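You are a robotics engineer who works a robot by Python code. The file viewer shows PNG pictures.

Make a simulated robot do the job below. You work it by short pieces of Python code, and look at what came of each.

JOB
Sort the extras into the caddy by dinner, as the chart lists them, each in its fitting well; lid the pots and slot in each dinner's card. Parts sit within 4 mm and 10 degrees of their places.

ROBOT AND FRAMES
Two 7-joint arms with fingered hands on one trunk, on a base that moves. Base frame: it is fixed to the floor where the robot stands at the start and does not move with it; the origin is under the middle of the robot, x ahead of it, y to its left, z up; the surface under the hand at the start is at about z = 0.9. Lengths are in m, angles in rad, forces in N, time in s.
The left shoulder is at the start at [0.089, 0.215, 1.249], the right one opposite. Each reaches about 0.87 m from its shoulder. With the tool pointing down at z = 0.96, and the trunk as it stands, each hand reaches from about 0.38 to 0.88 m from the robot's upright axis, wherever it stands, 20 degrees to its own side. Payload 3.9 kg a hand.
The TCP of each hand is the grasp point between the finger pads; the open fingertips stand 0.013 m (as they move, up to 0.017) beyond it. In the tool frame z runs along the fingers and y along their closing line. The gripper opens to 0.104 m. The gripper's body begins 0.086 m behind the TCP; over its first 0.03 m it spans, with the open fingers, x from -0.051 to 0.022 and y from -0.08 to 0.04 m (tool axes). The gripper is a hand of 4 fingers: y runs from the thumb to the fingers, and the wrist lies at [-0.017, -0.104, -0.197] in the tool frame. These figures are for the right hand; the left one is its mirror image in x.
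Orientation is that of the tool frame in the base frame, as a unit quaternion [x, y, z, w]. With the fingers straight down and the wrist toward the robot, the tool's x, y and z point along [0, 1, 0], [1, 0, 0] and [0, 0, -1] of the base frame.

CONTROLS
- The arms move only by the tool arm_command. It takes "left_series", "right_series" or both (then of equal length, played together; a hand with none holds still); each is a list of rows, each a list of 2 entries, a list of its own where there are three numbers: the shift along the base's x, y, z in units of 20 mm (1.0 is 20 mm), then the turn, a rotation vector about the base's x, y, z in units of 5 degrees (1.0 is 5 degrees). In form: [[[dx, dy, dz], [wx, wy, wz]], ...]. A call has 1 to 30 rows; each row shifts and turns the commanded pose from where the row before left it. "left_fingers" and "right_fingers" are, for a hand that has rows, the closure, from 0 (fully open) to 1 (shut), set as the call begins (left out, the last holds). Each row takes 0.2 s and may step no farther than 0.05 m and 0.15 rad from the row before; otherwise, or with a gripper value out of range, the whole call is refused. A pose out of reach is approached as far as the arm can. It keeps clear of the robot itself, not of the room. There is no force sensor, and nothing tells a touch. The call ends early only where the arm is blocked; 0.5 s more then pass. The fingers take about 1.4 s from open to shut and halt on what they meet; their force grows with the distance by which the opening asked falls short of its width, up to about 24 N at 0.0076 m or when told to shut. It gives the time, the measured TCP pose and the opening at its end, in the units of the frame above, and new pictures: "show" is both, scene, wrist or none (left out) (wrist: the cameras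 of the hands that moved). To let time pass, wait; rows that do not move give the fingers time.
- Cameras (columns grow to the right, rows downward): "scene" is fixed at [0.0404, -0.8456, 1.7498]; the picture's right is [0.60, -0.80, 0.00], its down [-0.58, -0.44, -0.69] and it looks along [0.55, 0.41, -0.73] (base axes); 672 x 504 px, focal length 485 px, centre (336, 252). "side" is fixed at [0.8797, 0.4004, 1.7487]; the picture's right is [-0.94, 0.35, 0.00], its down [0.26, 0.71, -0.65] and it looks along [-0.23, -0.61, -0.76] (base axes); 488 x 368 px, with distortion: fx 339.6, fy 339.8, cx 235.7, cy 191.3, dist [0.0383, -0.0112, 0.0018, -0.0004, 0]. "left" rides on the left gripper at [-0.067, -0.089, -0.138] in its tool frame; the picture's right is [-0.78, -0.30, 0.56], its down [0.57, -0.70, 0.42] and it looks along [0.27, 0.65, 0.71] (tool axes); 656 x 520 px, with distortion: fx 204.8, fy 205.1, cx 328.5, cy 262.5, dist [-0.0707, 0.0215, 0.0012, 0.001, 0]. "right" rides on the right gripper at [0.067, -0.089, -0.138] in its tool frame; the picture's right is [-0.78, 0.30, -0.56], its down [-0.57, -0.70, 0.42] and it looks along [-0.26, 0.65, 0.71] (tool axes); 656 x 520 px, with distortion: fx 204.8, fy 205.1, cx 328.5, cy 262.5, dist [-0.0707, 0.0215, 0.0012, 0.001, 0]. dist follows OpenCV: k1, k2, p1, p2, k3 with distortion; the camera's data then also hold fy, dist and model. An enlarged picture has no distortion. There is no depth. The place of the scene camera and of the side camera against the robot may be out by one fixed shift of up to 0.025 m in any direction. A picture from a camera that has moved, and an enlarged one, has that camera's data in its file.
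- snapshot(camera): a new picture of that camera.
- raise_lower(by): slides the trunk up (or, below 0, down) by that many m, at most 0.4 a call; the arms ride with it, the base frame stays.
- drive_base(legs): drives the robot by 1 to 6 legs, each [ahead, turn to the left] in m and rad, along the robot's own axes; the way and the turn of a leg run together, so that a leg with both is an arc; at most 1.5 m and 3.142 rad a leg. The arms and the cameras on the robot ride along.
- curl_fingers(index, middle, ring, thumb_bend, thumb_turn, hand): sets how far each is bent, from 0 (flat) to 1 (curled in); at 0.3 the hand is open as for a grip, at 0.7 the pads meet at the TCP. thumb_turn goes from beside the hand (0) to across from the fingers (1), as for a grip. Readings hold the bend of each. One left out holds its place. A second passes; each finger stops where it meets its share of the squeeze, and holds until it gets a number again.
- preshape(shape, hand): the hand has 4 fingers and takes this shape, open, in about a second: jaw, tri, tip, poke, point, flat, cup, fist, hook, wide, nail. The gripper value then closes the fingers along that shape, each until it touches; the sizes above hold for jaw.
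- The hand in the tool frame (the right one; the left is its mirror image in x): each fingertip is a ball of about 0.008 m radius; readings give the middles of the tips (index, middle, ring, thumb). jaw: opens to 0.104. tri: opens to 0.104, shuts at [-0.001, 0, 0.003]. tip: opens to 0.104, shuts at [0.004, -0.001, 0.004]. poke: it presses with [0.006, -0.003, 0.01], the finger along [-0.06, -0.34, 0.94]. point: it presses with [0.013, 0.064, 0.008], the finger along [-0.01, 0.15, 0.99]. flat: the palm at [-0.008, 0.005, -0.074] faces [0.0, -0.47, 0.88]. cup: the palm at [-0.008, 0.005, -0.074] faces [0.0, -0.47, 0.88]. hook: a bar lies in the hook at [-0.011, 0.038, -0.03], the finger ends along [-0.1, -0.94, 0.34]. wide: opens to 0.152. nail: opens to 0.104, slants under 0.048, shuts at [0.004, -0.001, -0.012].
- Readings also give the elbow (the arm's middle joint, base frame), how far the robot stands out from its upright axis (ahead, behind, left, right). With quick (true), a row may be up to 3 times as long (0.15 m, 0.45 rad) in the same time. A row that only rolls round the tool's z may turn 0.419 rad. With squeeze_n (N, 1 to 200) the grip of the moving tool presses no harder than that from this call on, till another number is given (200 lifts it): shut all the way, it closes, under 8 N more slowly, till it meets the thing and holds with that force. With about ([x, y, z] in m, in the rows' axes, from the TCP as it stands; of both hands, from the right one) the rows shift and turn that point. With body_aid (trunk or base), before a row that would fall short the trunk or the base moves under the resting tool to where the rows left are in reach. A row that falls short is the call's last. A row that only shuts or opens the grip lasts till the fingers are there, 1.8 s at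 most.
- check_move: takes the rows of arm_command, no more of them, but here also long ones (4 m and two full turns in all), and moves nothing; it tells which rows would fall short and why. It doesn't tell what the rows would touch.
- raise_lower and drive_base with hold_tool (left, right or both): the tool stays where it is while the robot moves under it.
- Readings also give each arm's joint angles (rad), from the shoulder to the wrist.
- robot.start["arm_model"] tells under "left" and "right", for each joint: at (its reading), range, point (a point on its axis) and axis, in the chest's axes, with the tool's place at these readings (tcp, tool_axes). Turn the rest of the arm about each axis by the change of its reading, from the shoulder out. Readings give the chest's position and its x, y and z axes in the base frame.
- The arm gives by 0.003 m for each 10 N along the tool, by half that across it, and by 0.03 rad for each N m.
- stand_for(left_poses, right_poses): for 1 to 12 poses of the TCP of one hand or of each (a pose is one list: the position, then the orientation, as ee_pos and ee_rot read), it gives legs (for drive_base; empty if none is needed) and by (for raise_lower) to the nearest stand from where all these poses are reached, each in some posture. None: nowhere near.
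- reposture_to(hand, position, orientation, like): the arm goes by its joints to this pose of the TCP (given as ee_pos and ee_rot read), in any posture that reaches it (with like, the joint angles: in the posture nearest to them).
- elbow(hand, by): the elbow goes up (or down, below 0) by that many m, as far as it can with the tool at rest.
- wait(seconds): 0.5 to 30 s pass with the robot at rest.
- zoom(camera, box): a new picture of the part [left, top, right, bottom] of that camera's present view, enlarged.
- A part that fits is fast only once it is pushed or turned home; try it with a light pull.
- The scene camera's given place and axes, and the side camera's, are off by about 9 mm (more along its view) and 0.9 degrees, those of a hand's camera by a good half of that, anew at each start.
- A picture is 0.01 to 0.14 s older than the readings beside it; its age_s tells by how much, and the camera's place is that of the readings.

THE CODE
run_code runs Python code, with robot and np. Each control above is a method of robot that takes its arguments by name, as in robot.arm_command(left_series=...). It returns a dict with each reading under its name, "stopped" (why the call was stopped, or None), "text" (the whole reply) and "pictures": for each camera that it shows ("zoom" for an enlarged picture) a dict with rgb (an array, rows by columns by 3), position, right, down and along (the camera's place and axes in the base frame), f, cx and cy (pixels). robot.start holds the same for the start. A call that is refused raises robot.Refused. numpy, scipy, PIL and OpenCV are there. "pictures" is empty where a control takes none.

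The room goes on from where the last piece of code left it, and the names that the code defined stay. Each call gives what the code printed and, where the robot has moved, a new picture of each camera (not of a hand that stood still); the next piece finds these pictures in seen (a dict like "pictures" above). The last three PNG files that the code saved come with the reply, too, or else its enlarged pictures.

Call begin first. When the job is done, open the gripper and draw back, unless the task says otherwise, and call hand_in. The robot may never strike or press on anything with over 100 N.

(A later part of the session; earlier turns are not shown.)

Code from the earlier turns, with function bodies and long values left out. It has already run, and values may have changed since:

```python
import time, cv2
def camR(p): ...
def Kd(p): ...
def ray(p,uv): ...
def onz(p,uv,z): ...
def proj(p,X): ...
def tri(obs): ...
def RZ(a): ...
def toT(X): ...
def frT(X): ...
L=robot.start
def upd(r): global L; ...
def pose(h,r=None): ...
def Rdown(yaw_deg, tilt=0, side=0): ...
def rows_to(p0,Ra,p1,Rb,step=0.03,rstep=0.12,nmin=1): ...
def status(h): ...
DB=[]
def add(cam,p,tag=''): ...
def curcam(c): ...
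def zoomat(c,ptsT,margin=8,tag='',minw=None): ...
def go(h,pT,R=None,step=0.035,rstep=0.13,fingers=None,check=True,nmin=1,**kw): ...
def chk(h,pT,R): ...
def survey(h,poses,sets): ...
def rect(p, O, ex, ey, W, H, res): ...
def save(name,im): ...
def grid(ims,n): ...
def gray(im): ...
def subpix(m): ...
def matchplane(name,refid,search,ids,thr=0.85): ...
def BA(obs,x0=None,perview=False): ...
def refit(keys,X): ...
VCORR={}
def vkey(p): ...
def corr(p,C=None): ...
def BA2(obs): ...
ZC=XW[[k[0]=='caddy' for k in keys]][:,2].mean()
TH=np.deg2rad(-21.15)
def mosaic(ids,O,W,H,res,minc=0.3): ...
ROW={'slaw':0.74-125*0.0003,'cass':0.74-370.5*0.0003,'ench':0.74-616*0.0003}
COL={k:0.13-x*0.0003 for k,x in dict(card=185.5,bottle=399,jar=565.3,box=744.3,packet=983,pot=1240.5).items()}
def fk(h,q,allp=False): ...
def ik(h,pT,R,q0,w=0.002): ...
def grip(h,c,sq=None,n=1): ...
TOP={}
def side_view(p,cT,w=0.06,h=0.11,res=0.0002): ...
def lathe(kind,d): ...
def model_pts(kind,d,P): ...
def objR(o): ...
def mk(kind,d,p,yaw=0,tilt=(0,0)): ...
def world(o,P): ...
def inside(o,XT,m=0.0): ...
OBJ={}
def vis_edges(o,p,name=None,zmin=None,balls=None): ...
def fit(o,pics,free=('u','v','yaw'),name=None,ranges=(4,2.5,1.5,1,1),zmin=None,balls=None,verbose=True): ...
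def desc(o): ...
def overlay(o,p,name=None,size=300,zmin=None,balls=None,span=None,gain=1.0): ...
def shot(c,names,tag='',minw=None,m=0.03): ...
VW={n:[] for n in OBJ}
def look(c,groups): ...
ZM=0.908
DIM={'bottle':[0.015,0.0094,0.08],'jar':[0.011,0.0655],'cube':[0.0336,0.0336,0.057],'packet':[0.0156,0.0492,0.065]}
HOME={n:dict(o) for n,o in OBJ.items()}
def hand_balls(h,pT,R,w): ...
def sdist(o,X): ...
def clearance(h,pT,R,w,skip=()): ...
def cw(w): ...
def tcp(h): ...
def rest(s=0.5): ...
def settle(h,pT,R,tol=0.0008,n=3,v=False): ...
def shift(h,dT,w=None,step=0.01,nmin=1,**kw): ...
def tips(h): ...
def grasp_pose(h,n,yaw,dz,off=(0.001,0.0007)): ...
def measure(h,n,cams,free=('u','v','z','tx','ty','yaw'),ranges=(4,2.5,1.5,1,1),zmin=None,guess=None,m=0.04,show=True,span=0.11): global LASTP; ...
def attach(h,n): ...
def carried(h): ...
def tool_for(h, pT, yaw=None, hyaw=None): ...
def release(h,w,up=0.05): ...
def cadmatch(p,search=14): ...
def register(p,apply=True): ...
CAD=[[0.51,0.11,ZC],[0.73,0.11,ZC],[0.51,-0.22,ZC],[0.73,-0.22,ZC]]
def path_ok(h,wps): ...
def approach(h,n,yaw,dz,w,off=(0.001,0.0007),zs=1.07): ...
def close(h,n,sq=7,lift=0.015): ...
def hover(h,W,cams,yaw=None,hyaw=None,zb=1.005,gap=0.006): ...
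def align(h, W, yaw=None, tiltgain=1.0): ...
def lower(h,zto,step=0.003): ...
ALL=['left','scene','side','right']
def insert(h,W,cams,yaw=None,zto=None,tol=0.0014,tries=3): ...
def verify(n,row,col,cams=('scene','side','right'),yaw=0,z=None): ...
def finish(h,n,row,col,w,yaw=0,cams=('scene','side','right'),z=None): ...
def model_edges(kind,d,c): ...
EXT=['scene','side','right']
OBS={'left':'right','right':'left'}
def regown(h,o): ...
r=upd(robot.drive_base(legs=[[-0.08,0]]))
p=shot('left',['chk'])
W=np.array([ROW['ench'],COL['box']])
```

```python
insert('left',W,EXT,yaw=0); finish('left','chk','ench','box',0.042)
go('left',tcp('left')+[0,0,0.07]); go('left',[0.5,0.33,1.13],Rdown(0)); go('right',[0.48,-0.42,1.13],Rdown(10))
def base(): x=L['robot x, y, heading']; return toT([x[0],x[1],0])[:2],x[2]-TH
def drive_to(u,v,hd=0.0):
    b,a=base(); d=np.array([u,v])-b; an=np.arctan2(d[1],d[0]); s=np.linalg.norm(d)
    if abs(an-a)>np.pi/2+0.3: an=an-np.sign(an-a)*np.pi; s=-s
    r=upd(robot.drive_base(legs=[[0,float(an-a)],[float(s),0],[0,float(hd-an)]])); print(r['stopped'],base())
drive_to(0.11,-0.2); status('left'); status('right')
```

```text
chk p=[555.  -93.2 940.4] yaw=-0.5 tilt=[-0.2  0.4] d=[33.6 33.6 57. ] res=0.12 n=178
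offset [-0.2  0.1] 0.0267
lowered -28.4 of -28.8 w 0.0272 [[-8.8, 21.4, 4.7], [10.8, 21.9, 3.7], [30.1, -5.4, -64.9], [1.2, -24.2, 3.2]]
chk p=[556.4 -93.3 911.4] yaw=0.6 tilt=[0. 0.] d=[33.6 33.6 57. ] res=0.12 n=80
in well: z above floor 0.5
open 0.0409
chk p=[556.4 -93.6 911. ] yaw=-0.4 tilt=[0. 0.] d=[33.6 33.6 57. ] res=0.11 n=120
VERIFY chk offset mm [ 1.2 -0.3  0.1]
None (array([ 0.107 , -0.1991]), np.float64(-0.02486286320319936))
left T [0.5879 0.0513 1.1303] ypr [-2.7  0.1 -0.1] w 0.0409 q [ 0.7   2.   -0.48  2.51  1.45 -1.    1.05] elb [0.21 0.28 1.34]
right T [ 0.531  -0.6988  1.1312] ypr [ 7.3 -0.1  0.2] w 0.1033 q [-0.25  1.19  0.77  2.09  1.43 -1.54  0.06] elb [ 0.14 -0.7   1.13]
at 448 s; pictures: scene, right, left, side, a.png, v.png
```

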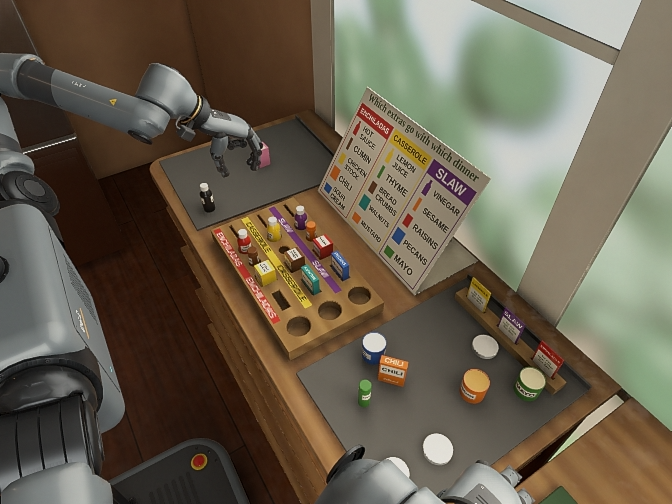

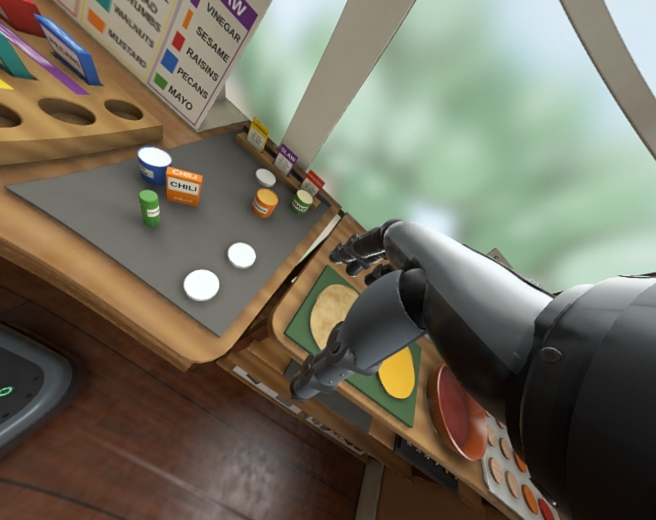

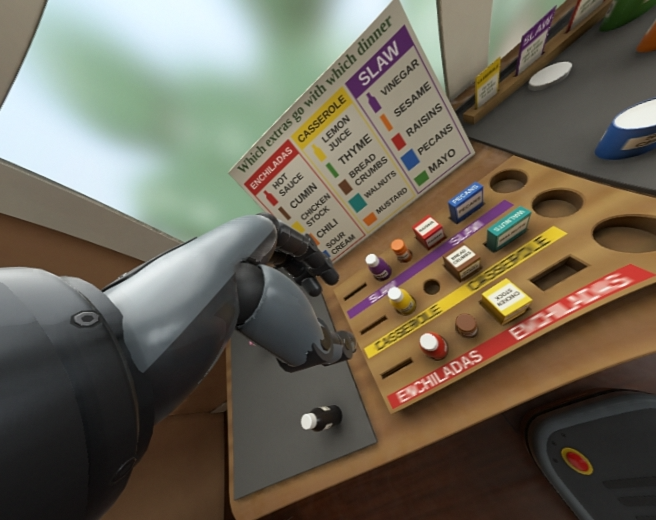

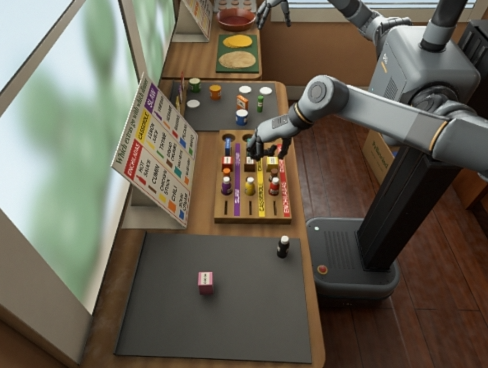

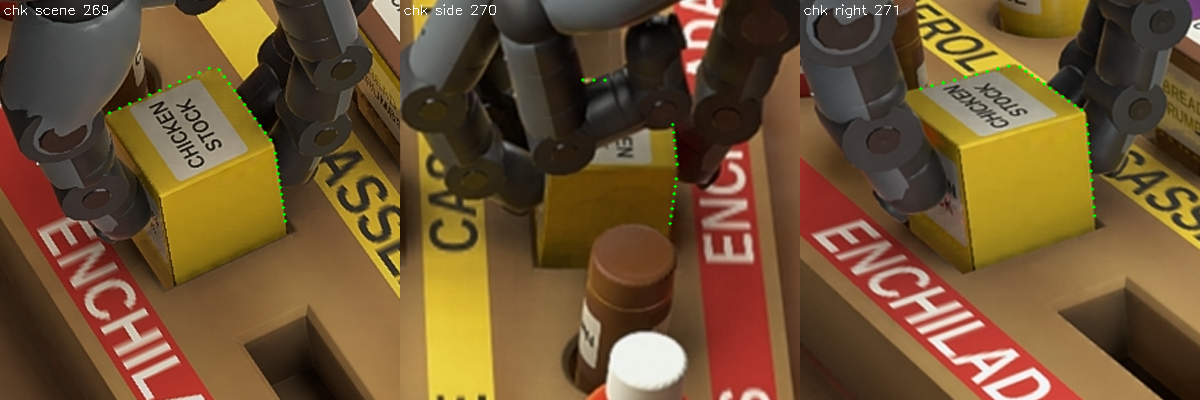

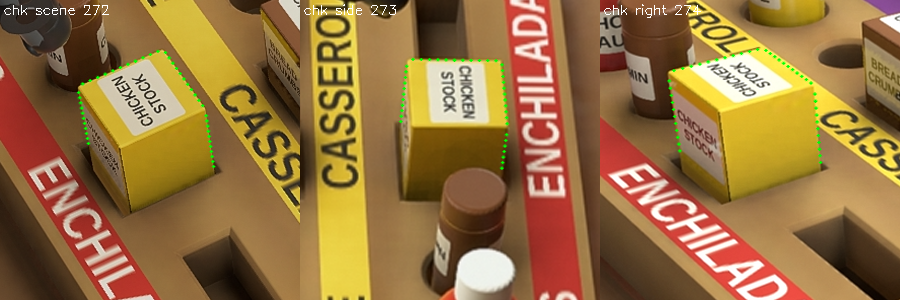

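```python
sr=corr(dict(seen['right'],cam='right')); sc=corr(DB[0])
for n,(a,b) in dict(sou=((374,343),(154,157)),chi=((394,363),(184,175)),thy=((365,385),(148,196)),mus=((476,380),(266,196)),may=((532,378),(304,196)),l1=((485,345),(265,176)),l2=((438,448),(241,254)),l3=((394,472),(201,283)),cc=((481,283),(261,123)),cs=((513,314),(289,150)),ce=((552,348),(317,177))).items():
    X,e=tri([(sc,a),(sr,b)]); TOP[n]=toT(X); print(n,TOP[n],e)
print(chk('left',[0.55,0.2,1.09],Rdown(-35,20,-30))['text'][:100])
go('left',[0.55,0.2,1.09],Rdown(-35,20,-30));status('left')
for n in('sou','mus','may'): OBJ[n]=mk('pot',[0.022,0.023,TOP[n][2]-ZM],[*TOP[n][:2],ZM])
for n in('l1','l2','l3'): OBJ[n]=mk('lid',[0.025,0.01],[*TOP[n][:2],ZM])
OBJ['thy']=mk('jar',DIM['jar'],[*TOP['thy'][:2],ZM]); OBJ['chi']=mk('box',DIM['packet'],[*TOP['chi'][:2],ZM],np.deg2rad(60))
for n in('cc','cs','ce'): OBJ[n]=mk('box',[0.003,0.05,TOP[n][2]-0.915],[*TOP[n][:2],0.915],0)
GR=[['sou','chi'],['thy'],['mus'],['may'],['l1'],['l2'],['l3'],['cc'],['cs'],['ce']]
look('scene',GR); look('side',[['sou','chi','thy'],['mus','may','l1'],['l2','l3']])
go('right',[0.62,-0.66,1.07],Rdown(0)); rest(); status('right'); look('right',GR)
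go('right',[0.82,-0.66,1.08],Rdown(5)); rest(); status('right'); look('right',[['mus'],['may'],['l1'],['cc'],['cs'],['ce']])
save('a.png',grid([cv2.resize(p['rgb'],(492,390)) for p in [VW['sou'][2],VW['mus'][2],VW['l2'][2],VW['l3'][2],VW['may'][3],VW['l1'][3],VW['cs'][2],VW['ce'][2]]],4))
```

```text
sou [ 0.6539 -0.3643  0.951 ] [0.0004 0.0004]
chi [ 0.6529 -0.4275  0.9697] [0.0004 0.0004]
thy [ 0.5854 -0.4342  0.9657] [0. 0.]
mus [ 0.7674 -0.525   0.9482] [0.0006 0.0006]
may [ 0.8553 -0.5767  0.95  ] [0.0003 0.0003]
l1 [ 0.8561 -0.4671  0.912 ] [0.0001 0.0001]
l2 [ 0.6445 -0.5749  0.9077] [0.0001 0.0001]
l3 [ 0.5588 -0.5648  0.8982] [0.0001 0.0001]
cc [ 0.9074 -0.3806  0.9843] [0.0008 0.0008]
cs [ 0.9051 -0.4717  0.9846] [0.0017 0.0017]
ce [ 0.912  -0.5636  0.9801] [0.0027 0.0027]
every row is in reach
left fingertips at the last pose, as now bent (base frame): [[0.598, -0.039, 1
left T [0.5517 0.2006 1.0909] ypr [-24.6 -17.5 -31.8] w 0.0409 q [ 1.66  2.21 -1.84  1.86  2.88 -0.98 -0.83] elb [0.14 0.29 1.31]
right T [ 0.6204 -0.6629  1.0677] ypr [0.1 0.1 0.2] w 0.1033 q [-0.05  1.31  0.28  2.02  1.22 -1.28  0.34] elb [ 0.18 -0.7   1.15]
right T [ 0.8215 -0.657   1.0836] ypr [ 5.1 -0.  -0.2] w 0.1033 q [ 0.98  1.   -0.44  1.12  1.13 -1.26  0.01] elb [ 0.39 -0.63  1.18]
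at 454 s; pictures: scene, right, left, side, a.png
```

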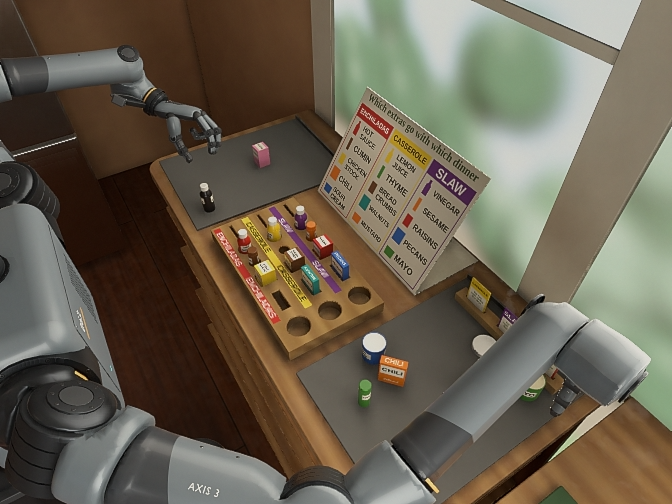

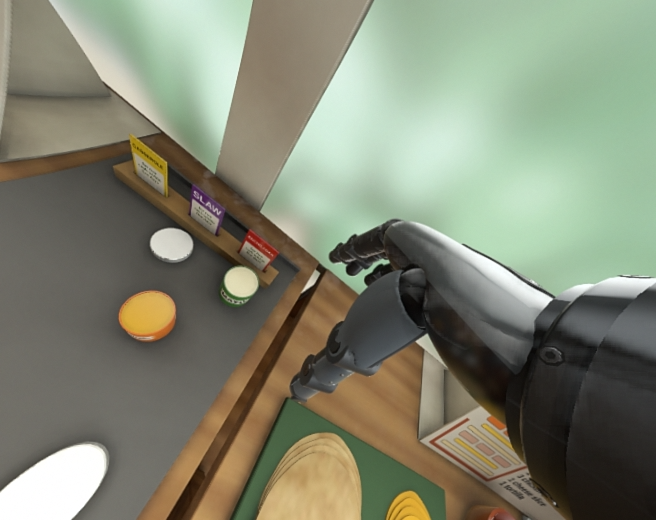

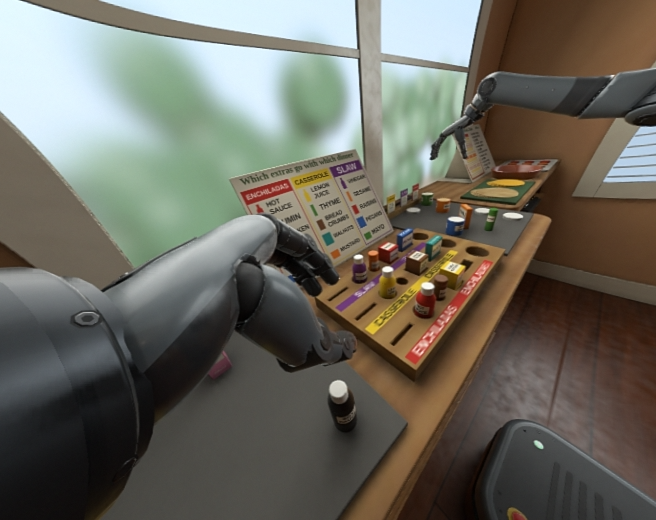

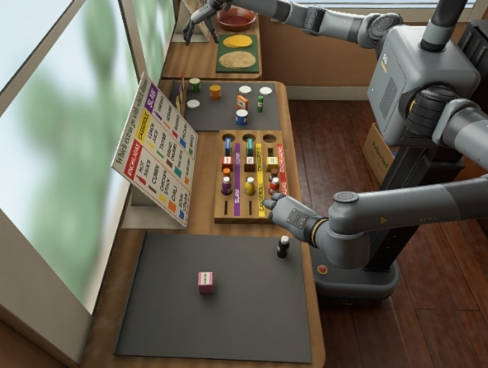

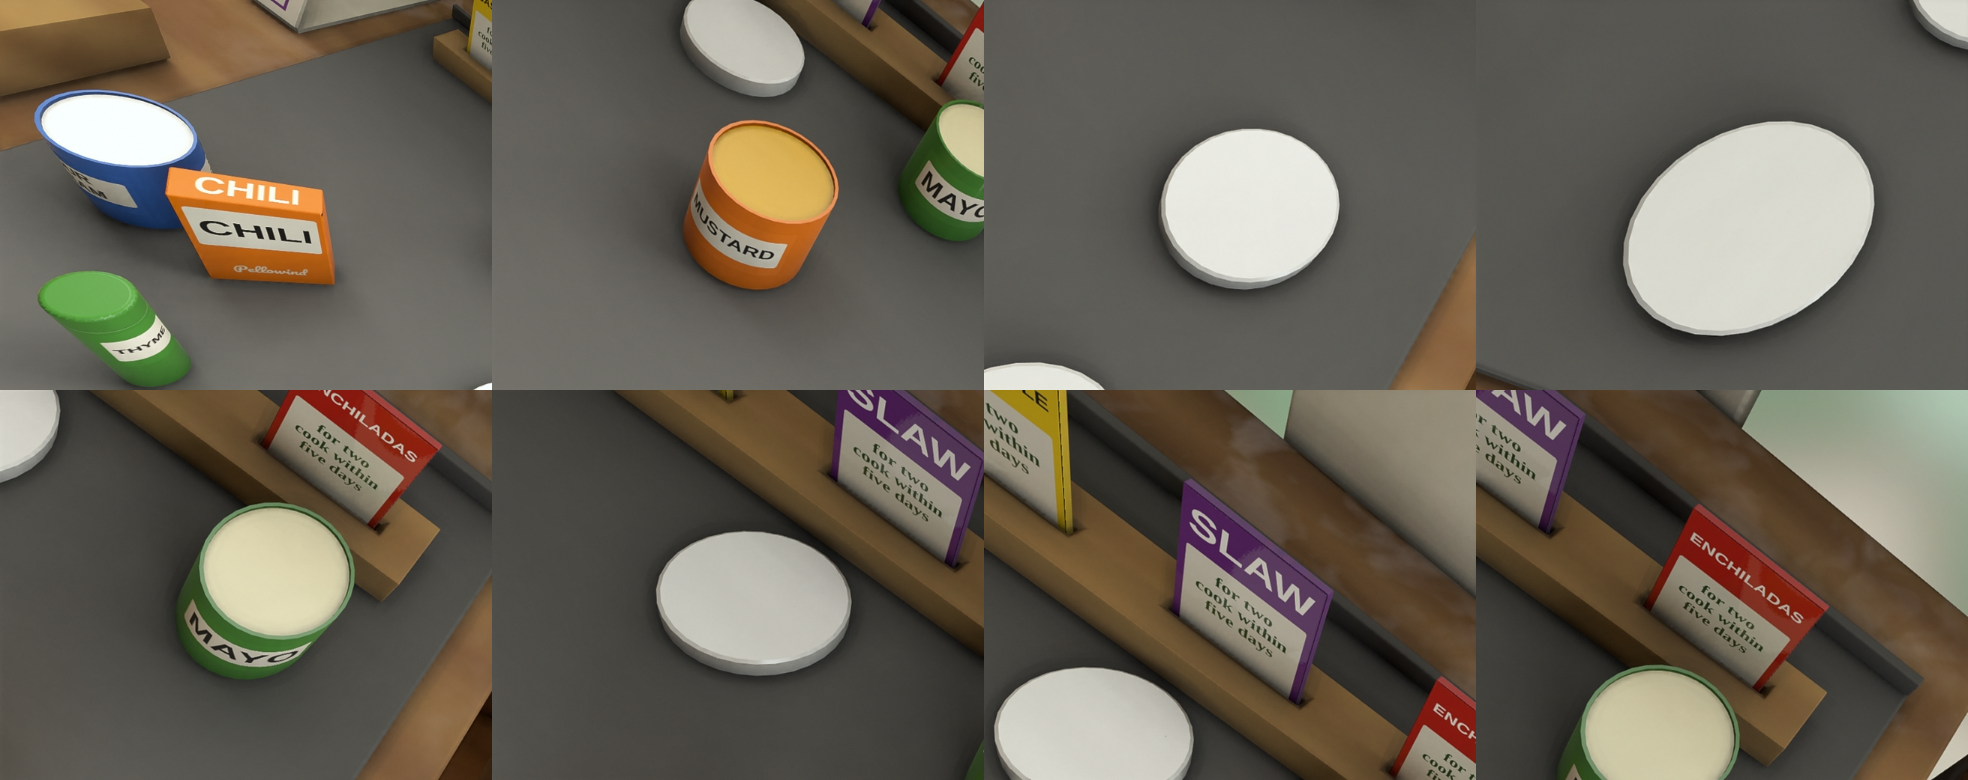

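```python
for n,uv,z in [('thy',(365,385),0.9735),('chi',(394,362),0.973),('l1',(485,345),0.916),('l2',(438,448),0.916),('l3',(394,472),0.916),('sou',(374,342),0.951),('mus',(476,380),0.951),('may',(532,378),0.951)]:
    OBJ[n]['p'][:2]=toT(onz(sc,uv,z))[:2]
e=toT(onz(sc,[[381,360],[407,365]],0.973)); d=e[1]-e[0]; OBJ['chi']['yaw']=np.arctan2(d[1],d[0])+np.pi/2; print(np.rad2deg(OBJ['chi']['yaw']))
ims=[]
for n in('sou','mus','may'): OBJ[n]['d']=np.array([0.023,0.023,0.043])
for n in('l1','l2','l3'): OBJ[n]['d']=np.array([0.0245,0.008])
for n in ['thy','chi','sou','mus','may','l1','l2','l3']:
    o=OBJ[n]; fr=['u','v','yaw']+([] if n in('thy','chi') else ['d%d'%i for i in range(len(o['d']))])
    OBJ[n]=fit(o,VW[n],fr,n,ranges=(5,4,2.5,1.5,1,1))
    l=[overlay(OBJ[n],p,n,size=240,span=0.09) for p in VW[n][:4]]; ims+=l+[np.zeros_like(l[0])]*(4-len(l))
save('a.png',grid(ims,8))
ims=[]
for n in('cc','cs','ce'):
    for p in (VW[n][0],VW[n][1]):
        im,ok=rect(corr(p),np.array([0.91,OBJ[n]['p'][1]+0.045,1.0]),np.array([0,-1.,0]),np.array([0,0,-1.]),360,400,0.00025)
        for k in range(0,400,40): im[k,::4]=(0,255,0)
        for k in range(20,360,40): im[::4,k]=(0,255,0)
        ims.append(im)
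save('b.png',grid(ims[::2]+ims[1::2],3))
```

```text
45.491629055694425
thy p=[ 582.8 -438.   908. ] yaw=0.0 tilt=[0. 0.] d=[11.  65.5] res=0.23 n=196
chi p=[ 652.7 -428.5  908. ] yaw=40.3 tilt=[0. 0.] d=[15.6 49.2 65. ] res=0.17 n=223
sou p=[ 655.2 -364.9  908. ] yaw=0.0 tilt=[0. 0.] d=[22.4 21.6 44. ] res=0.26 n=128
mus p=[ 766.2 -529.   908. ] yaw=0.0 tilt=[0. 0.] d=[21.9 22.9 42.9] res=0.32 n=174
may p=[ 854.2 -579.2  908. ] yaw=0.0 tilt=[0. 0.] d=[22.5 22.6 43.1] res=0.17 n=191
l1 p=[ 853.2 -470.6  908. ] yaw=0.0 tilt=[0. 0.] d=[25.3  8.6] res=0.17 n=104
l2 p=[ 641.  -577.4  908. ] yaw=0.0 tilt=[0. 0.] d=[25.4  8.4] res=0.16 n=91
l3 p=[ 553.  -570.4  908. ] yaw=0.0 tilt=[0. 0.] d=[25.5  8. ] res=0.20 n=73
at 454 s; pictures: a.png, b.png
```

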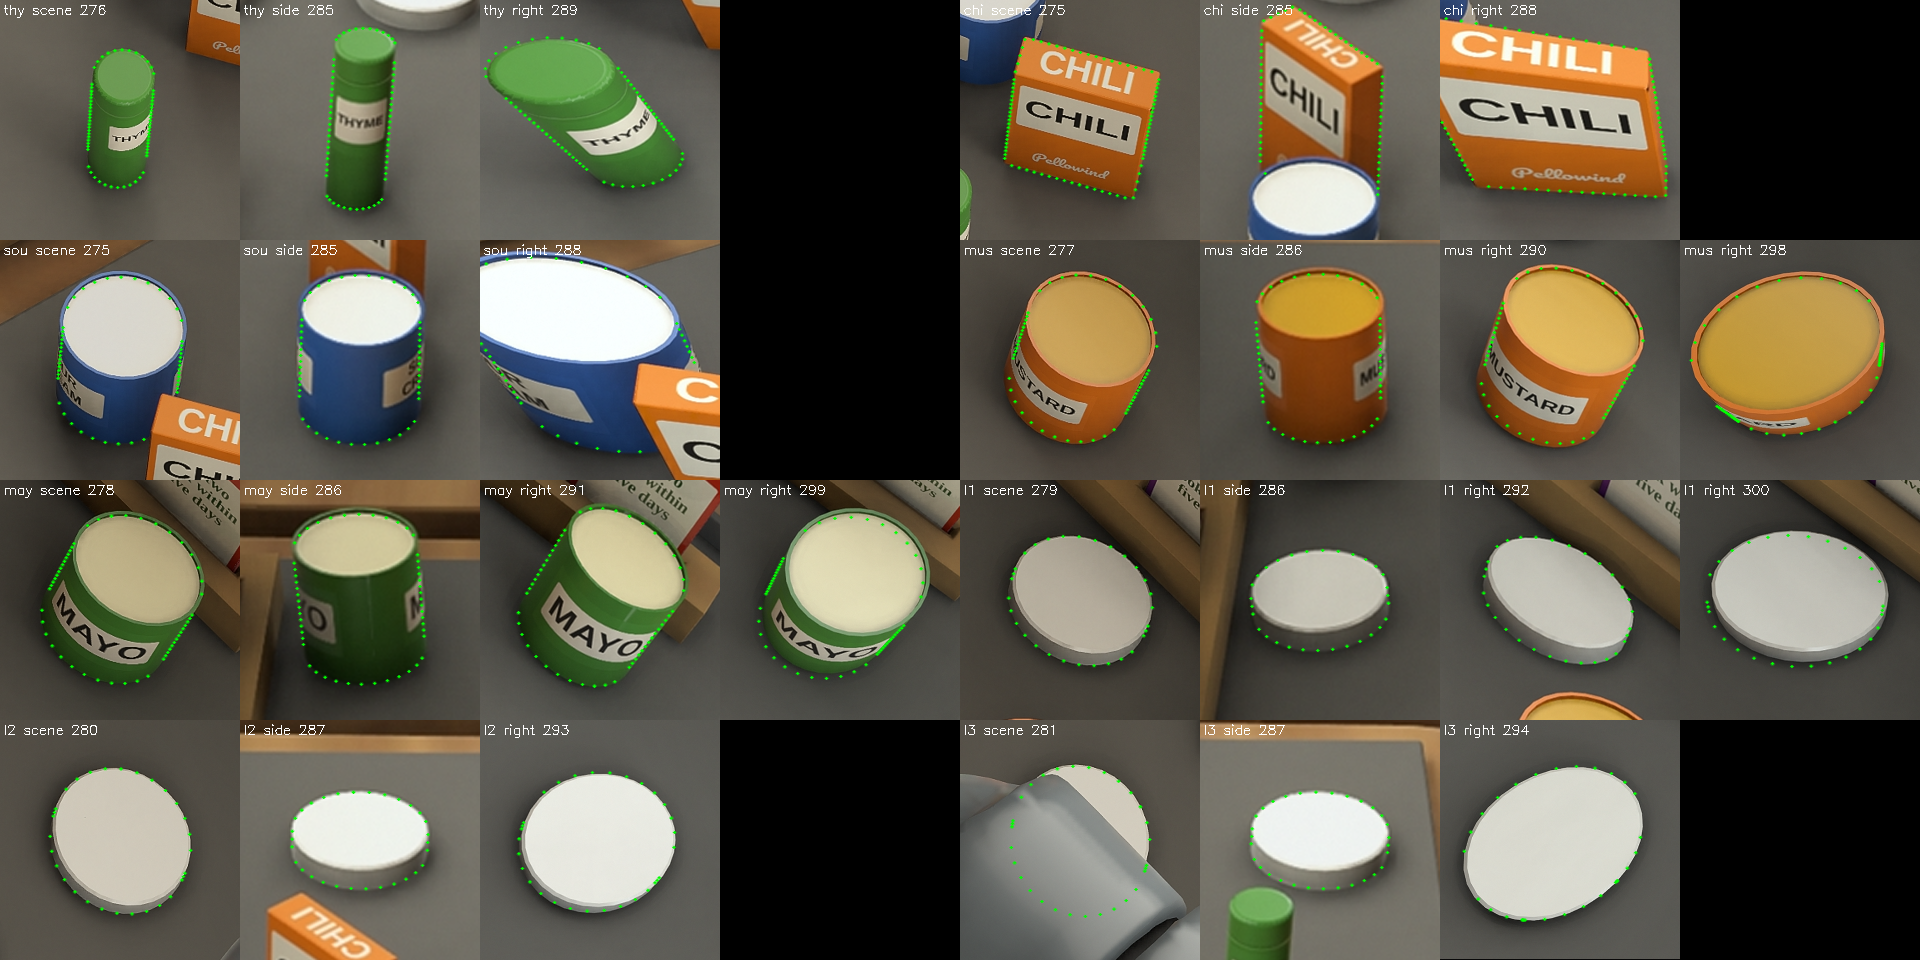

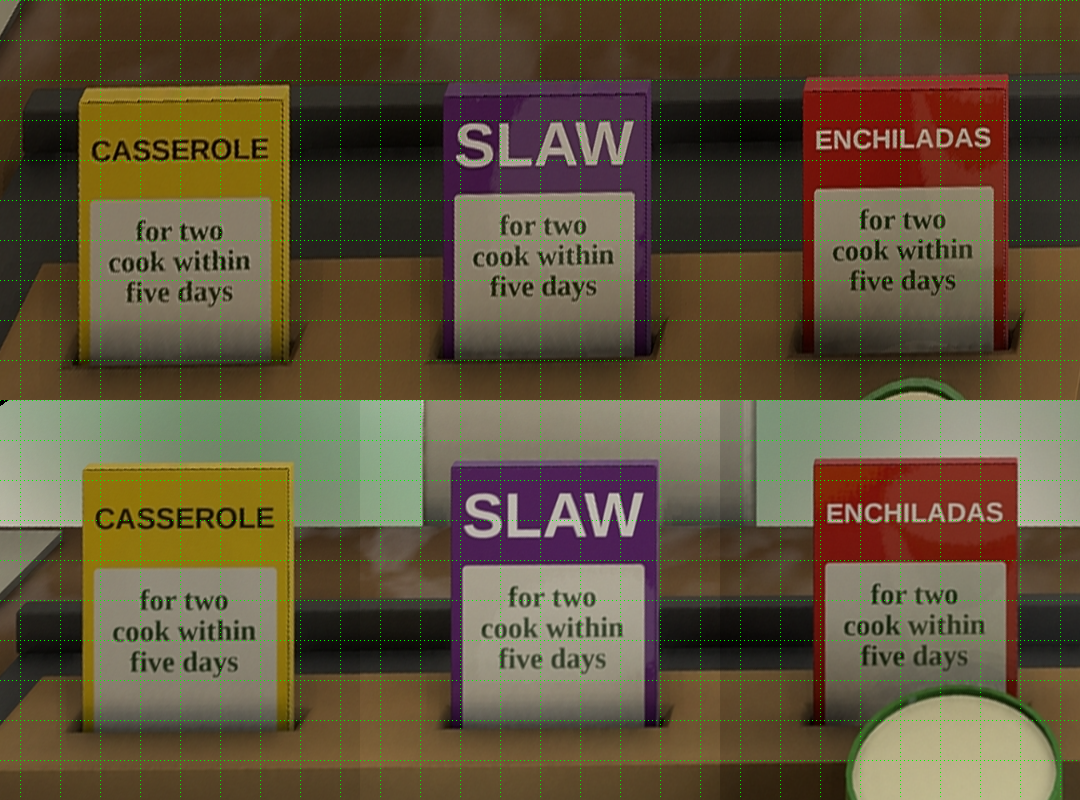

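```python
_la=lathe
def lathe(kind,d):
    if kind=='pot':
        wl,r,c,h=d; return [(0.0005,r,h,r),(h-c,r-wl,h,r-wl)],[(0,0,0),(1,1,0),(1,0,2)]
    return _la(kind,d)
_me2=model_edges
def model_edges(kind,d,c):
    P,T=_me2(kind,d,c)
    if kind=='pot': k=~((P[:,0]==1)&(T[:,2]!=0)); P,T=P[k],T[k]
    return P,T
_in=inside
def vis_edges(o,p,name=None,zmin=None,balls=None):
    cT=toT(p['position']); P,T=model_edges(o['kind'],o['d'],(cT-o['p'])@objR(o))
    X=world(o,P); XT=toT(X); keep=np.ones(len(P),bool)
    v=cT-XT; v/=np.linalg.norm(v,axis=1)[:,None]; Sm=XT[:,None]+v[:,None]*np.arange(0.002,0.2,0.002)[None,:,None]
    for n,q in OBJ.items():
        if n!=name and np.linalg.norm(q['p']-o['p'])>0.004: keep&=~inside(q,Sm,0.001 if o['kind']!='lid' else -0.002).any(1)
    if o['kind'] in('bottle','jar'): keep&=~inside(o,Sm,-0.0015).any(1)
    if zmin is not None: keep&=XT[:,2]>zmin
    for c,r in (balls or []): keep&=~(np.linalg.norm(Sm-c,axis=2)<r).any(1)&(np.linalg.norm(XT-c,axis=1)>r)
    uv=proj(p,X); H,W=p['rgb'].shape[:2]; keep&=(uv[:,0]>6)&(uv[:,0]<W-6)&(uv[:,1]>6)&(uv[:,1]<H-6)&((X-p['position'])@p['along']>0.02)
    t=proj(p,X+frT(T@objR(o).T)*0.0005)-uv; t/=np.linalg.norm(t,axis=1)[:,None]+1e-9
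    return P[keep],uv[keep],np.c_[-t[:,1],t[:,0]][keep]
ims=[]
for n in('sou','mus','may'):
    OBJ[n]['d']=np.array([0.0015,0.0228,0.002,0.0445]); OBJ[n]=fit(OBJ[n],VW[n][:3],['u','v','d0','d1','d2','d3'],n,ranges=(1.5,1,1,0.7))
    ims+=[overlay(OBJ[n],p,n,size=330,span=0.08) for p in VW[n][:3]]
save('b.png',grid(ims,5))
upd(robot.preshape(shape='tri',hand='right'))
for y in(-30,-15,0,15,30):
    gp,gR=grasp_pose('right','thy',y,0.008); print(y,clearance('right',gp,gR,0.036,['thy']))
```

```text
sou p=[ 655.1 -365.1  908. ] yaw=0.0 tilt=[0. 0.] d=[ 0.8 22.6  1.3 45. ] res=0.20 n=173
mus p=[ 764.9 -528.9  908. ] yaw=0.0 tilt=[0. 0.] d=[-0.3 22.6  2.6 45.4] res=0.19 n=196
may p=[ 854.2 -579.   908. ] yaw=0.0 tilt=[0. 0.] d=[ 1.1 22.7  0.9 45. ] res=0.15 n=186
-30 [(18.4, 'chi'), (58.6, 'sou')]
-15 [(11.1, 'chi'), (50.6, 'sou')]
0 [(6.2, 'chi'), (43.0, 'sou')]
15 [(6.0, 'chi'), (38.0, 'sou')]
30 [(7.1, 'chi'), (36.5, 'sou')]
at 455 s; pictures: scene, side, b.png
```

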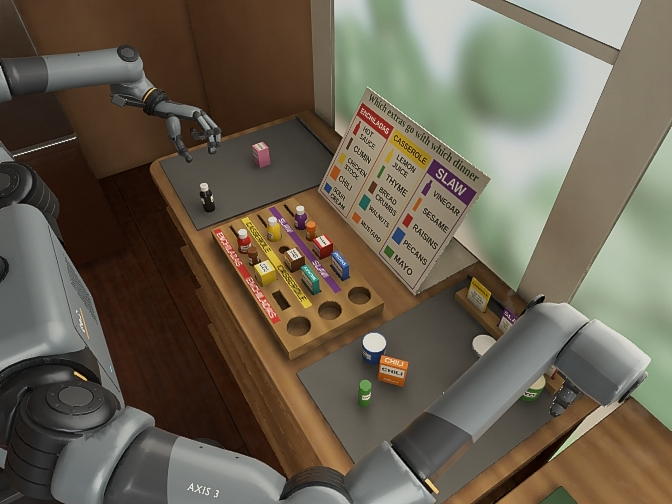

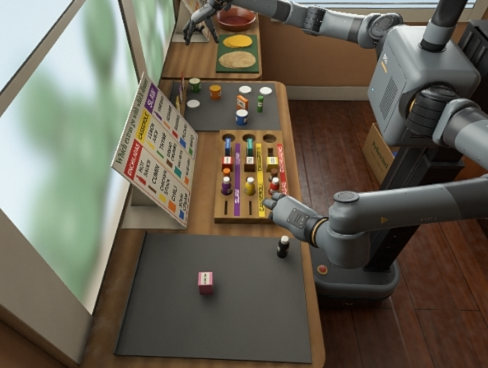

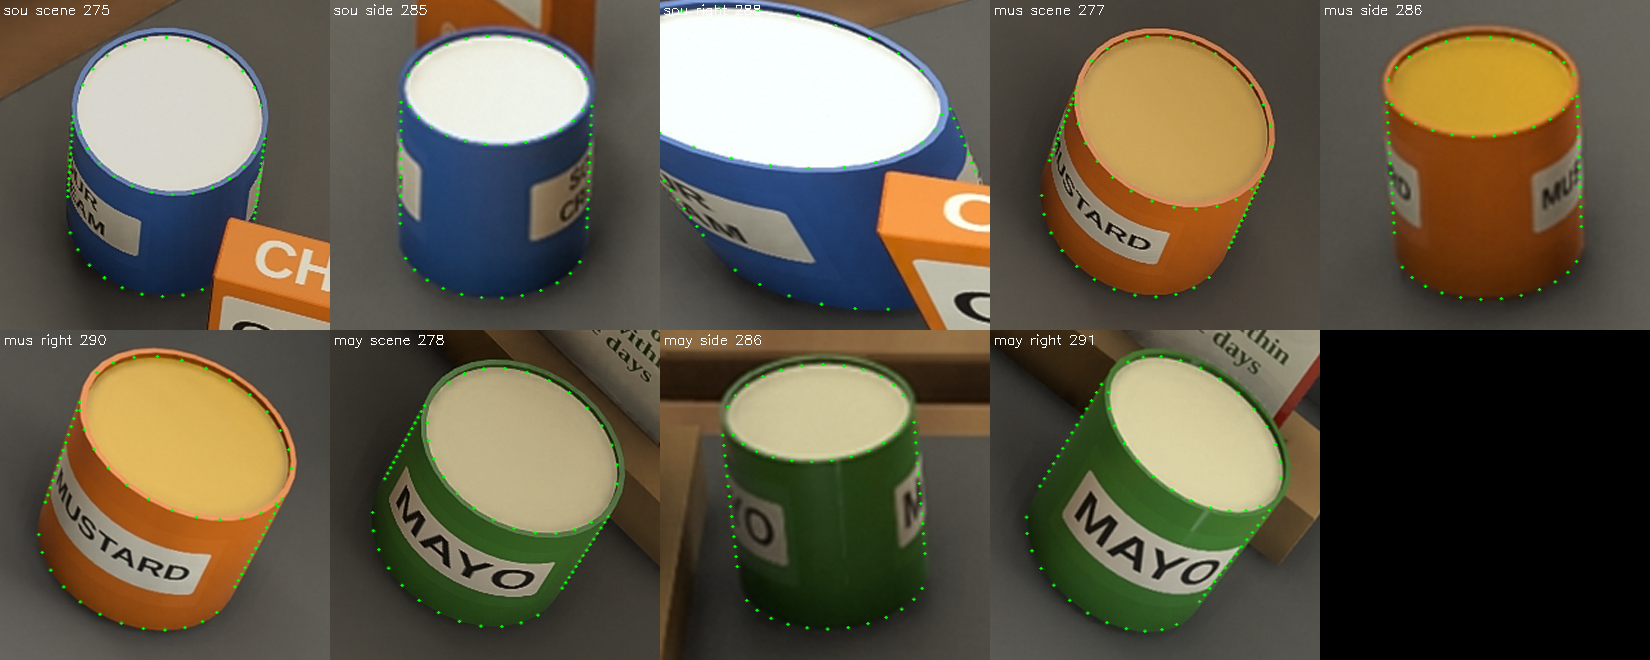

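```python
for n in('sou','mus','may'):
    OBJ[n]['d']=np.array([0.001,0.0227,0.0012,0.045]); OBJ[n]=fit(OBJ[n],VW[n][:3],['u','v'],n,ranges=(1.5,1,1))
for n in('l1','l2','l3'):
    OBJ[n]['d']=np.array([0.0254,0.0083]); OBJ[n]=fit(OBJ[n],VW[n][:3],['u','v'],n,ranges=(1.5,1,1))
for n in OBJ: HOME.setdefault(n,dict(OBJ[n]))
def regown(h,o):
    c=OBS[h]; p=zoomat(c,CAD)
    if vkey(p) not in VCORR: register(p)
    u,v=o['p'][:2]; pts=[[a,b,ZC] for a in(max(0.512,u-0.11),min(0.68,u+0.05)) for b in((min(v,0.1),max(v-0.12,-0.21)) if h=='left' else (min(v+0.14,0.11),max(v-0.03,-0.21)))]
    register(zoomat(h,pts))
go('right',[0.7,-0.55,1.08],Rdown(-10))
approach('right','thy',-20,0.008,0.036); status('right')
close('right','thy')
W=np.array([ROW['cass'],COL['jar']]); hover('right',W,ALL,hyaw=0,zb=1.01)
print(clearance('right',tcp('right')-[0,0,0.03],pose('right')[1],0.033,['thy']))
```

```text
sou p=[ 655.1 -365.   908. ] yaw=0.0 tilt=[0. 0.] d=[ 1.  22.7  1.2 45. ] res=0.23 n=171
mus p=[ 765.1 -528.7  908. ] yaw=0.0 tilt=[0. 0.] d=[ 1.  22.7  1.2 45. ] res=0.29 n=170
may p=[ 854.3 -579.1  908. ] yaw=0.0 tilt=[0. 0.] d=[ 1.  22.7  1.2 45. ] res=0.16 n=189
l1 p=[ 853.2 -470.6  908. ] yaw=0.0 tilt=[0. 0.] d=[25.4  8.3] res=0.17 n=91
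l2 p=[ 641.  -577.4  908. ] yaw=0.0 tilt=[0. 0.] d=[25.4  8.3] res=0.17 n=89
l3 p=[ 552.9 -570.5  908. ] yaw=0.0 tilt=[0. 0.] d=[25.4  8.3] res=0.18 n=70
thy clear [(13.3, 'chi'), (53.4, 'sou')]
grasp err [-1.3  2.2  0.2] w 0.0361
grasp err [-0.7 -0.3 -0.3]
right T [ 0.5833 -0.4365  0.9658] ypr [-20.1  -0.1  -0. ] w 0.0361 q [ 0.3   1.17 -0.61  2.44  0.46 -1.57  1.4 ] elb [ 0.25 -0.68  1.1 ]
closed 0.0143 [[8.0, 17.0, 3.8], [-10.7, 13.8, 3.8], [-30.2, -6.1, -62.8], [-0.2, -15.1, 3.0]]
lifted 0.0138
right T [ 0.6291 -0.0394  0.9999] ypr [-0.5 -0.1 -0.6] w 0.0139 q [ 1.36  0.26 -1.32  1.7   0.71 -1.62  1.65] elb [ 0.47 -0.4   1.17]
pred p=[629.3 -41.5 942.1] yaw=19.6 tilt=[-0.6 -0. ] d=[11.  65.5] res=0.00 n=0
reg left 26 seen shift [ 1.5 -0.3]
reg right 13 seen shift [-0.45  1.32]
thy p=[629.5 -40.7 942.7] yaw=19.6 tilt=[-0.6 -0.8] d=[11.  65.5] res=0.19 n=179
hover offset [ 0.7 -1.1  1.5]
[(17.9, 'ses'), (18.7, 'bre')]
at 474 s; pictures: scene, right, side, a.png
```

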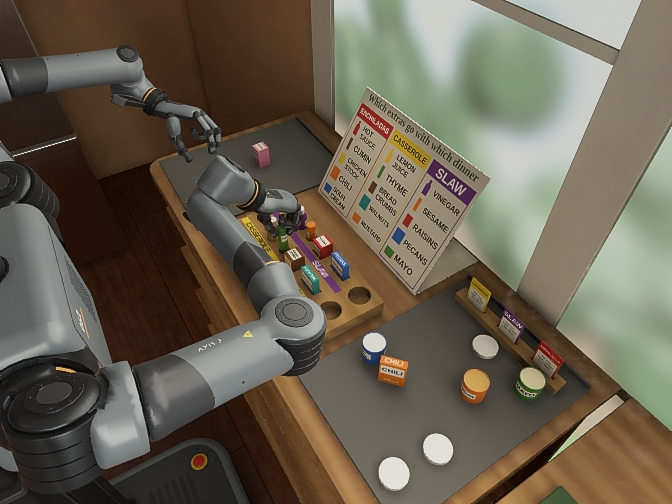

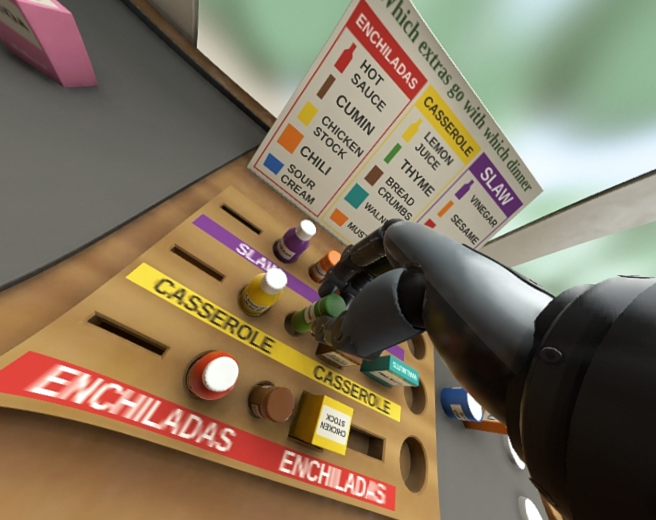

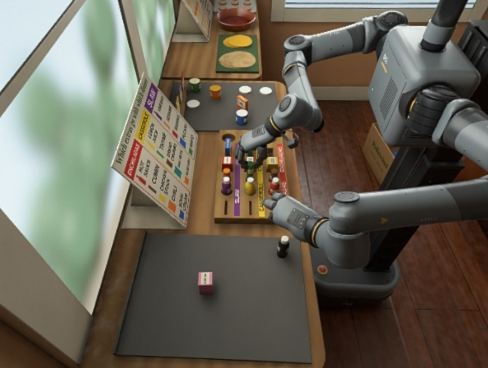

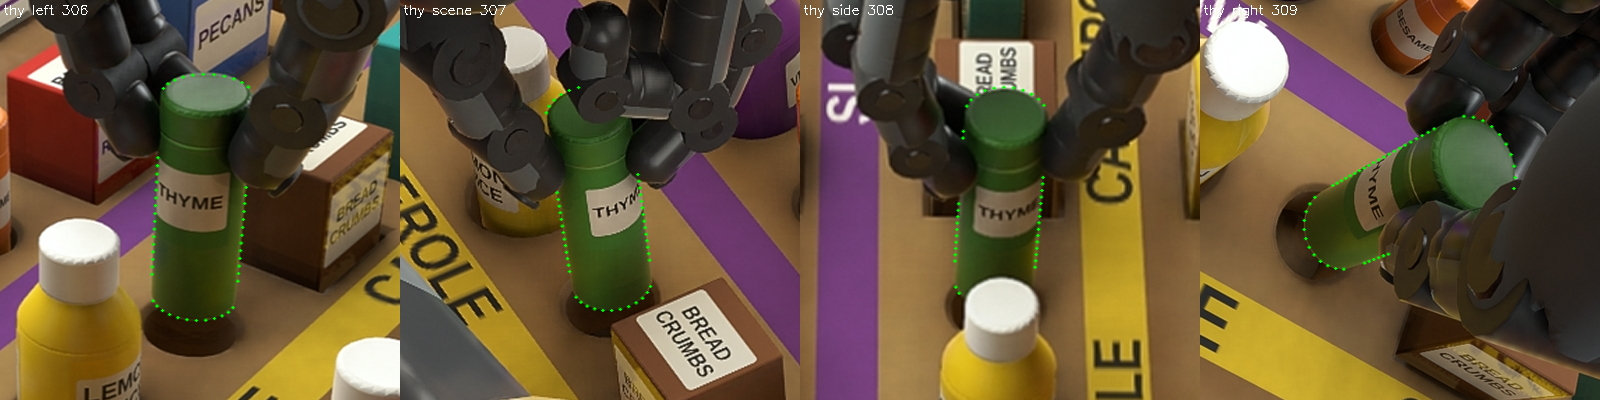

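```python
EXL=['scene','side','left']
insert('right',W,ALL); finish('right','thy','cass','jar',0.034,cams=EXL)
approach('right','chi',40.3,0.009,0.032,off=(0.001,0.0005)); status('right')
close('right','chi',sq=8)
W=np.array([ROW['ench'],COL['packet']]); hover('right',W,ALL,yaw=0,zb=1.0)
print(clearance('right',tcp('right')-[0,0,0.03],pose('right')[1],0.03,['chi']))
```

```text
lowered -30.8 of -31.1 w 0.0149 [[7.9, 15.6, 3.5], [-10.7, 13.8, 3.8], [-29.9, -4.3, -65.1], [-0.2, -14.5, 2.7]]
thy p=[630.4 -40.5 911.9] yaw=19.6 tilt=[0. 0.] d=[11.  65.5] res=0.29 n=82
in well: z above floor 1.0
open 0.0329
thy p=[629.3 -39.3 911.2] yaw=0.0 tilt=[0. 0.] d=[11.  65.5] res=0.21 n=113
VERIFY thy offset mm [0.5 0.3 0.3]
chi clear [(11.4, 'sou'), (97.3, 'mus')]
grasp err [ 0.1 -1.9 -0.1] w 0.0319
right T [ 0.6515 -0.4261  0.9641] ypr [40.1 -0.  -0.3] w 0.0319 q [ 0.69  1.42 -0.85  2.12  1.31 -0.79  0.17] elb [ 0.28 -0.69  1.21]
closed 0.0109 [[8.5, 13.0, 4.0], [-10.6, 12.5, 3.9], [-30.1, -6.3, -63.1], [-0.4, -15.3, 2.9]]
lifted 0.0108
right T [ 0.5565 -0.1655  0.9978] ypr [-0.  -0.1 -0.2] w 0.0115 q [ 1.14  0.66 -1.29  2.27  0.61 -1.74  1.7 ] elb [ 0.44 -0.53  1.15]
pred p=[ 555.9 -168.1  941.7] yaw=0.2 tilt=[ 0.  -0.1] d=[15.6 49.2 65. ] res=0.00 n=0
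reg right 7 seen shift [-1.84 -0.81]
chi p=[ 554.  -169.   942.5] yaw=-2.2 tilt=[0.5 0.5] d=[15.6 49.2 65. ] res=0.14 n=253
hover offset [-1.2 -4.1  1.3]
[(17.8, 'wal'), (38.3, 'chk')]
at 502 s; pictures: scene, right, side, v.png, a.png
```

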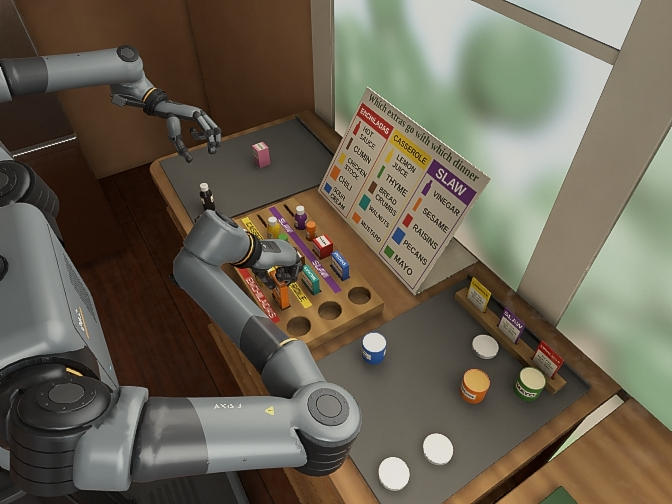

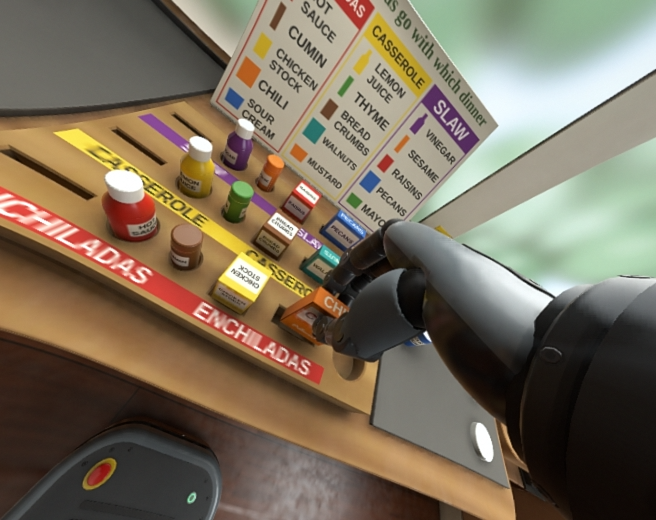

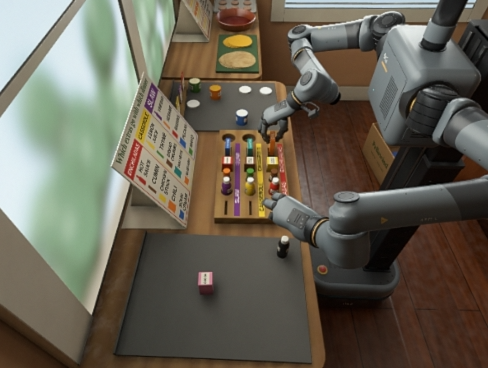

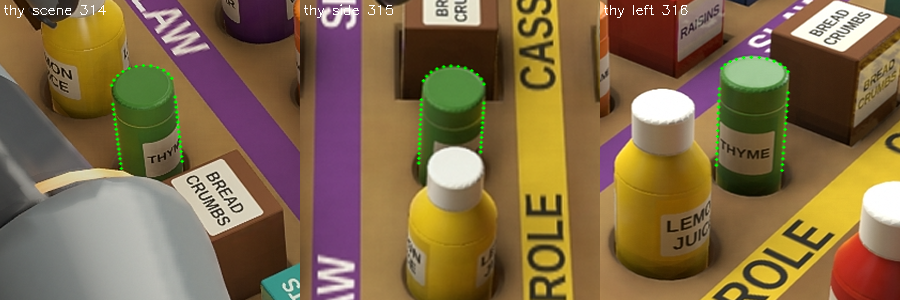

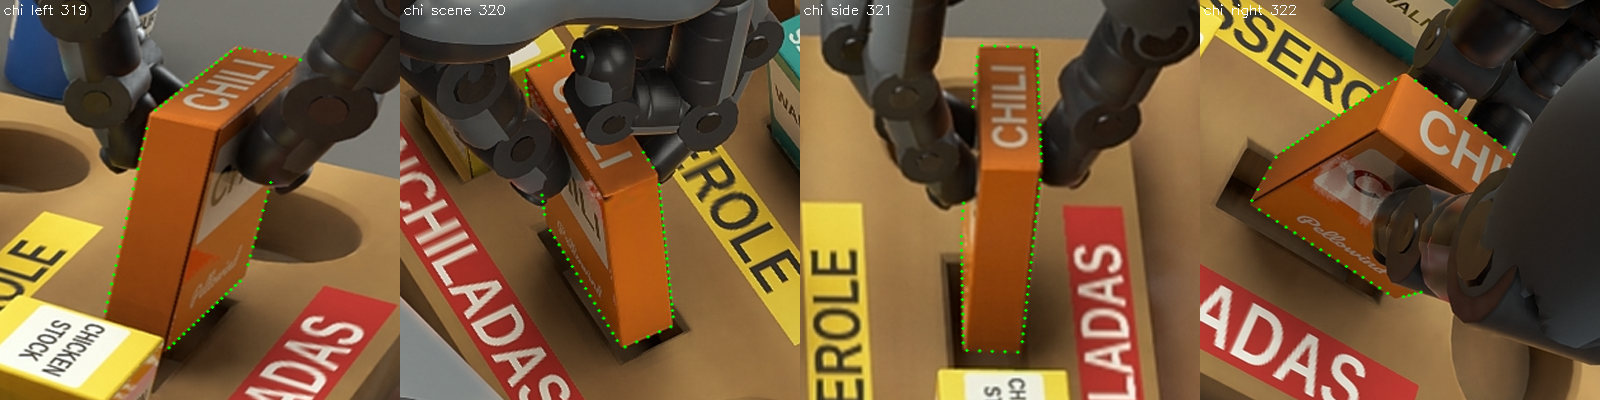

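```python
insert('right',W,ALL,yaw=0); finish('right','chi','ench','packet',0.03,cams=EXL)
approach('right','sou',0,0.004,0.058,off=(0.001,0.0005)); status('right')
close('right','sou',sq=9)
W=np.array([ROW['ench'],COL['pot']]); hover('right',W,ALL,hyaw=0,zb=0.97)
print(clearance('right',tcp('right')-[0,0,0.03],pose('right')[1],0.052,['sou']))
```

```text
reg right 7 seen shift [-0.32  0.31]
chi p=[ 556.1 -163.1  943.2] yaw=0.0 tilt=[-0.  -0.2] d=[15.6 49.2 65. ] res=0.11 n=242
offset [0.9 1.8] 0.0115
reg right 7 seen shift [-0.16 -0.44]
chi p=[ 554.6 -165.6  942.9] yaw=-0.0 tilt=[-0.  -0.2] d=[15.6 49.2 65. ] res=0.14 n=253
offset [-0.6 -0.7] 0.0115
lowered -29.7 of -31.2 w 0.0115 [[8.5, 13.0, 4.0], [-11.0, 12.4, 3.9], [-30.1, -4.4, -64.4], [-0.4, -15.3, 2.9]]
chi p=[ 555.5 -163.4  912.6] yaw=-0.8 tilt=[-0. -0.] d=[15.6 49.2 65. ] res=0.14 n=107
in well: z above floor 1.6
open 0.0284
chi p=[ 555.8 -164.   911.2] yaw=0.8 tilt=[0. 0.] d=[15.6 49.2 65. ] res=0.14 n=135
VERIFY chi offset mm [0.6 0.9 0.3]
sou clear [(130.7, 'mus'), (148.9, 'l1')]
grasp err [-1.  -0.1  0.6] w 0.0577
right T [ 0.6556 -0.364   0.9484] ypr [0.1 0.1 0.2] w 0.0577 q [ 0.77  1.15 -1.03  2.19  0.61 -1.23  1.26] elb [ 0.34 -0.66  1.15]
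closed 0.0388 [[9.5, 25.4, 4.3], [-10.3, 26.2, 4.2], [-29.9, -4.4, -64.0], [-0.2, -29.7, 3.2]]
lifted 0.0388
right T [ 0.5555 -0.2403  0.9837] ypr [0.1 0.1 0.2] w 0.0387 q [ 0.92  0.9  -1.19  2.42  0.52 -1.66  1.57] elb [ 0.39 -0.6   1.13]
pred p=[ 555.  -241.3  943.2] yaw=0.1 tilt=[-0. -0.] d=[ 1.  22.7  1.2 45. ] res=0.00 n=0
reg right 7 seen shift [-1.98  0.81]
sou p=[ 554.  -242.4  942.6] yaw=0.1 tilt=[-1.9  0.5] d=[ 1.  22.7  1.2 45. ] res=0.16 n=174
hover offset [-1.2 -0.3  1.4]
[(30.3, 'wal'), (40.2, 'chi')]
at 529 s; pictures: scene, right, side, v.png, a.png
```

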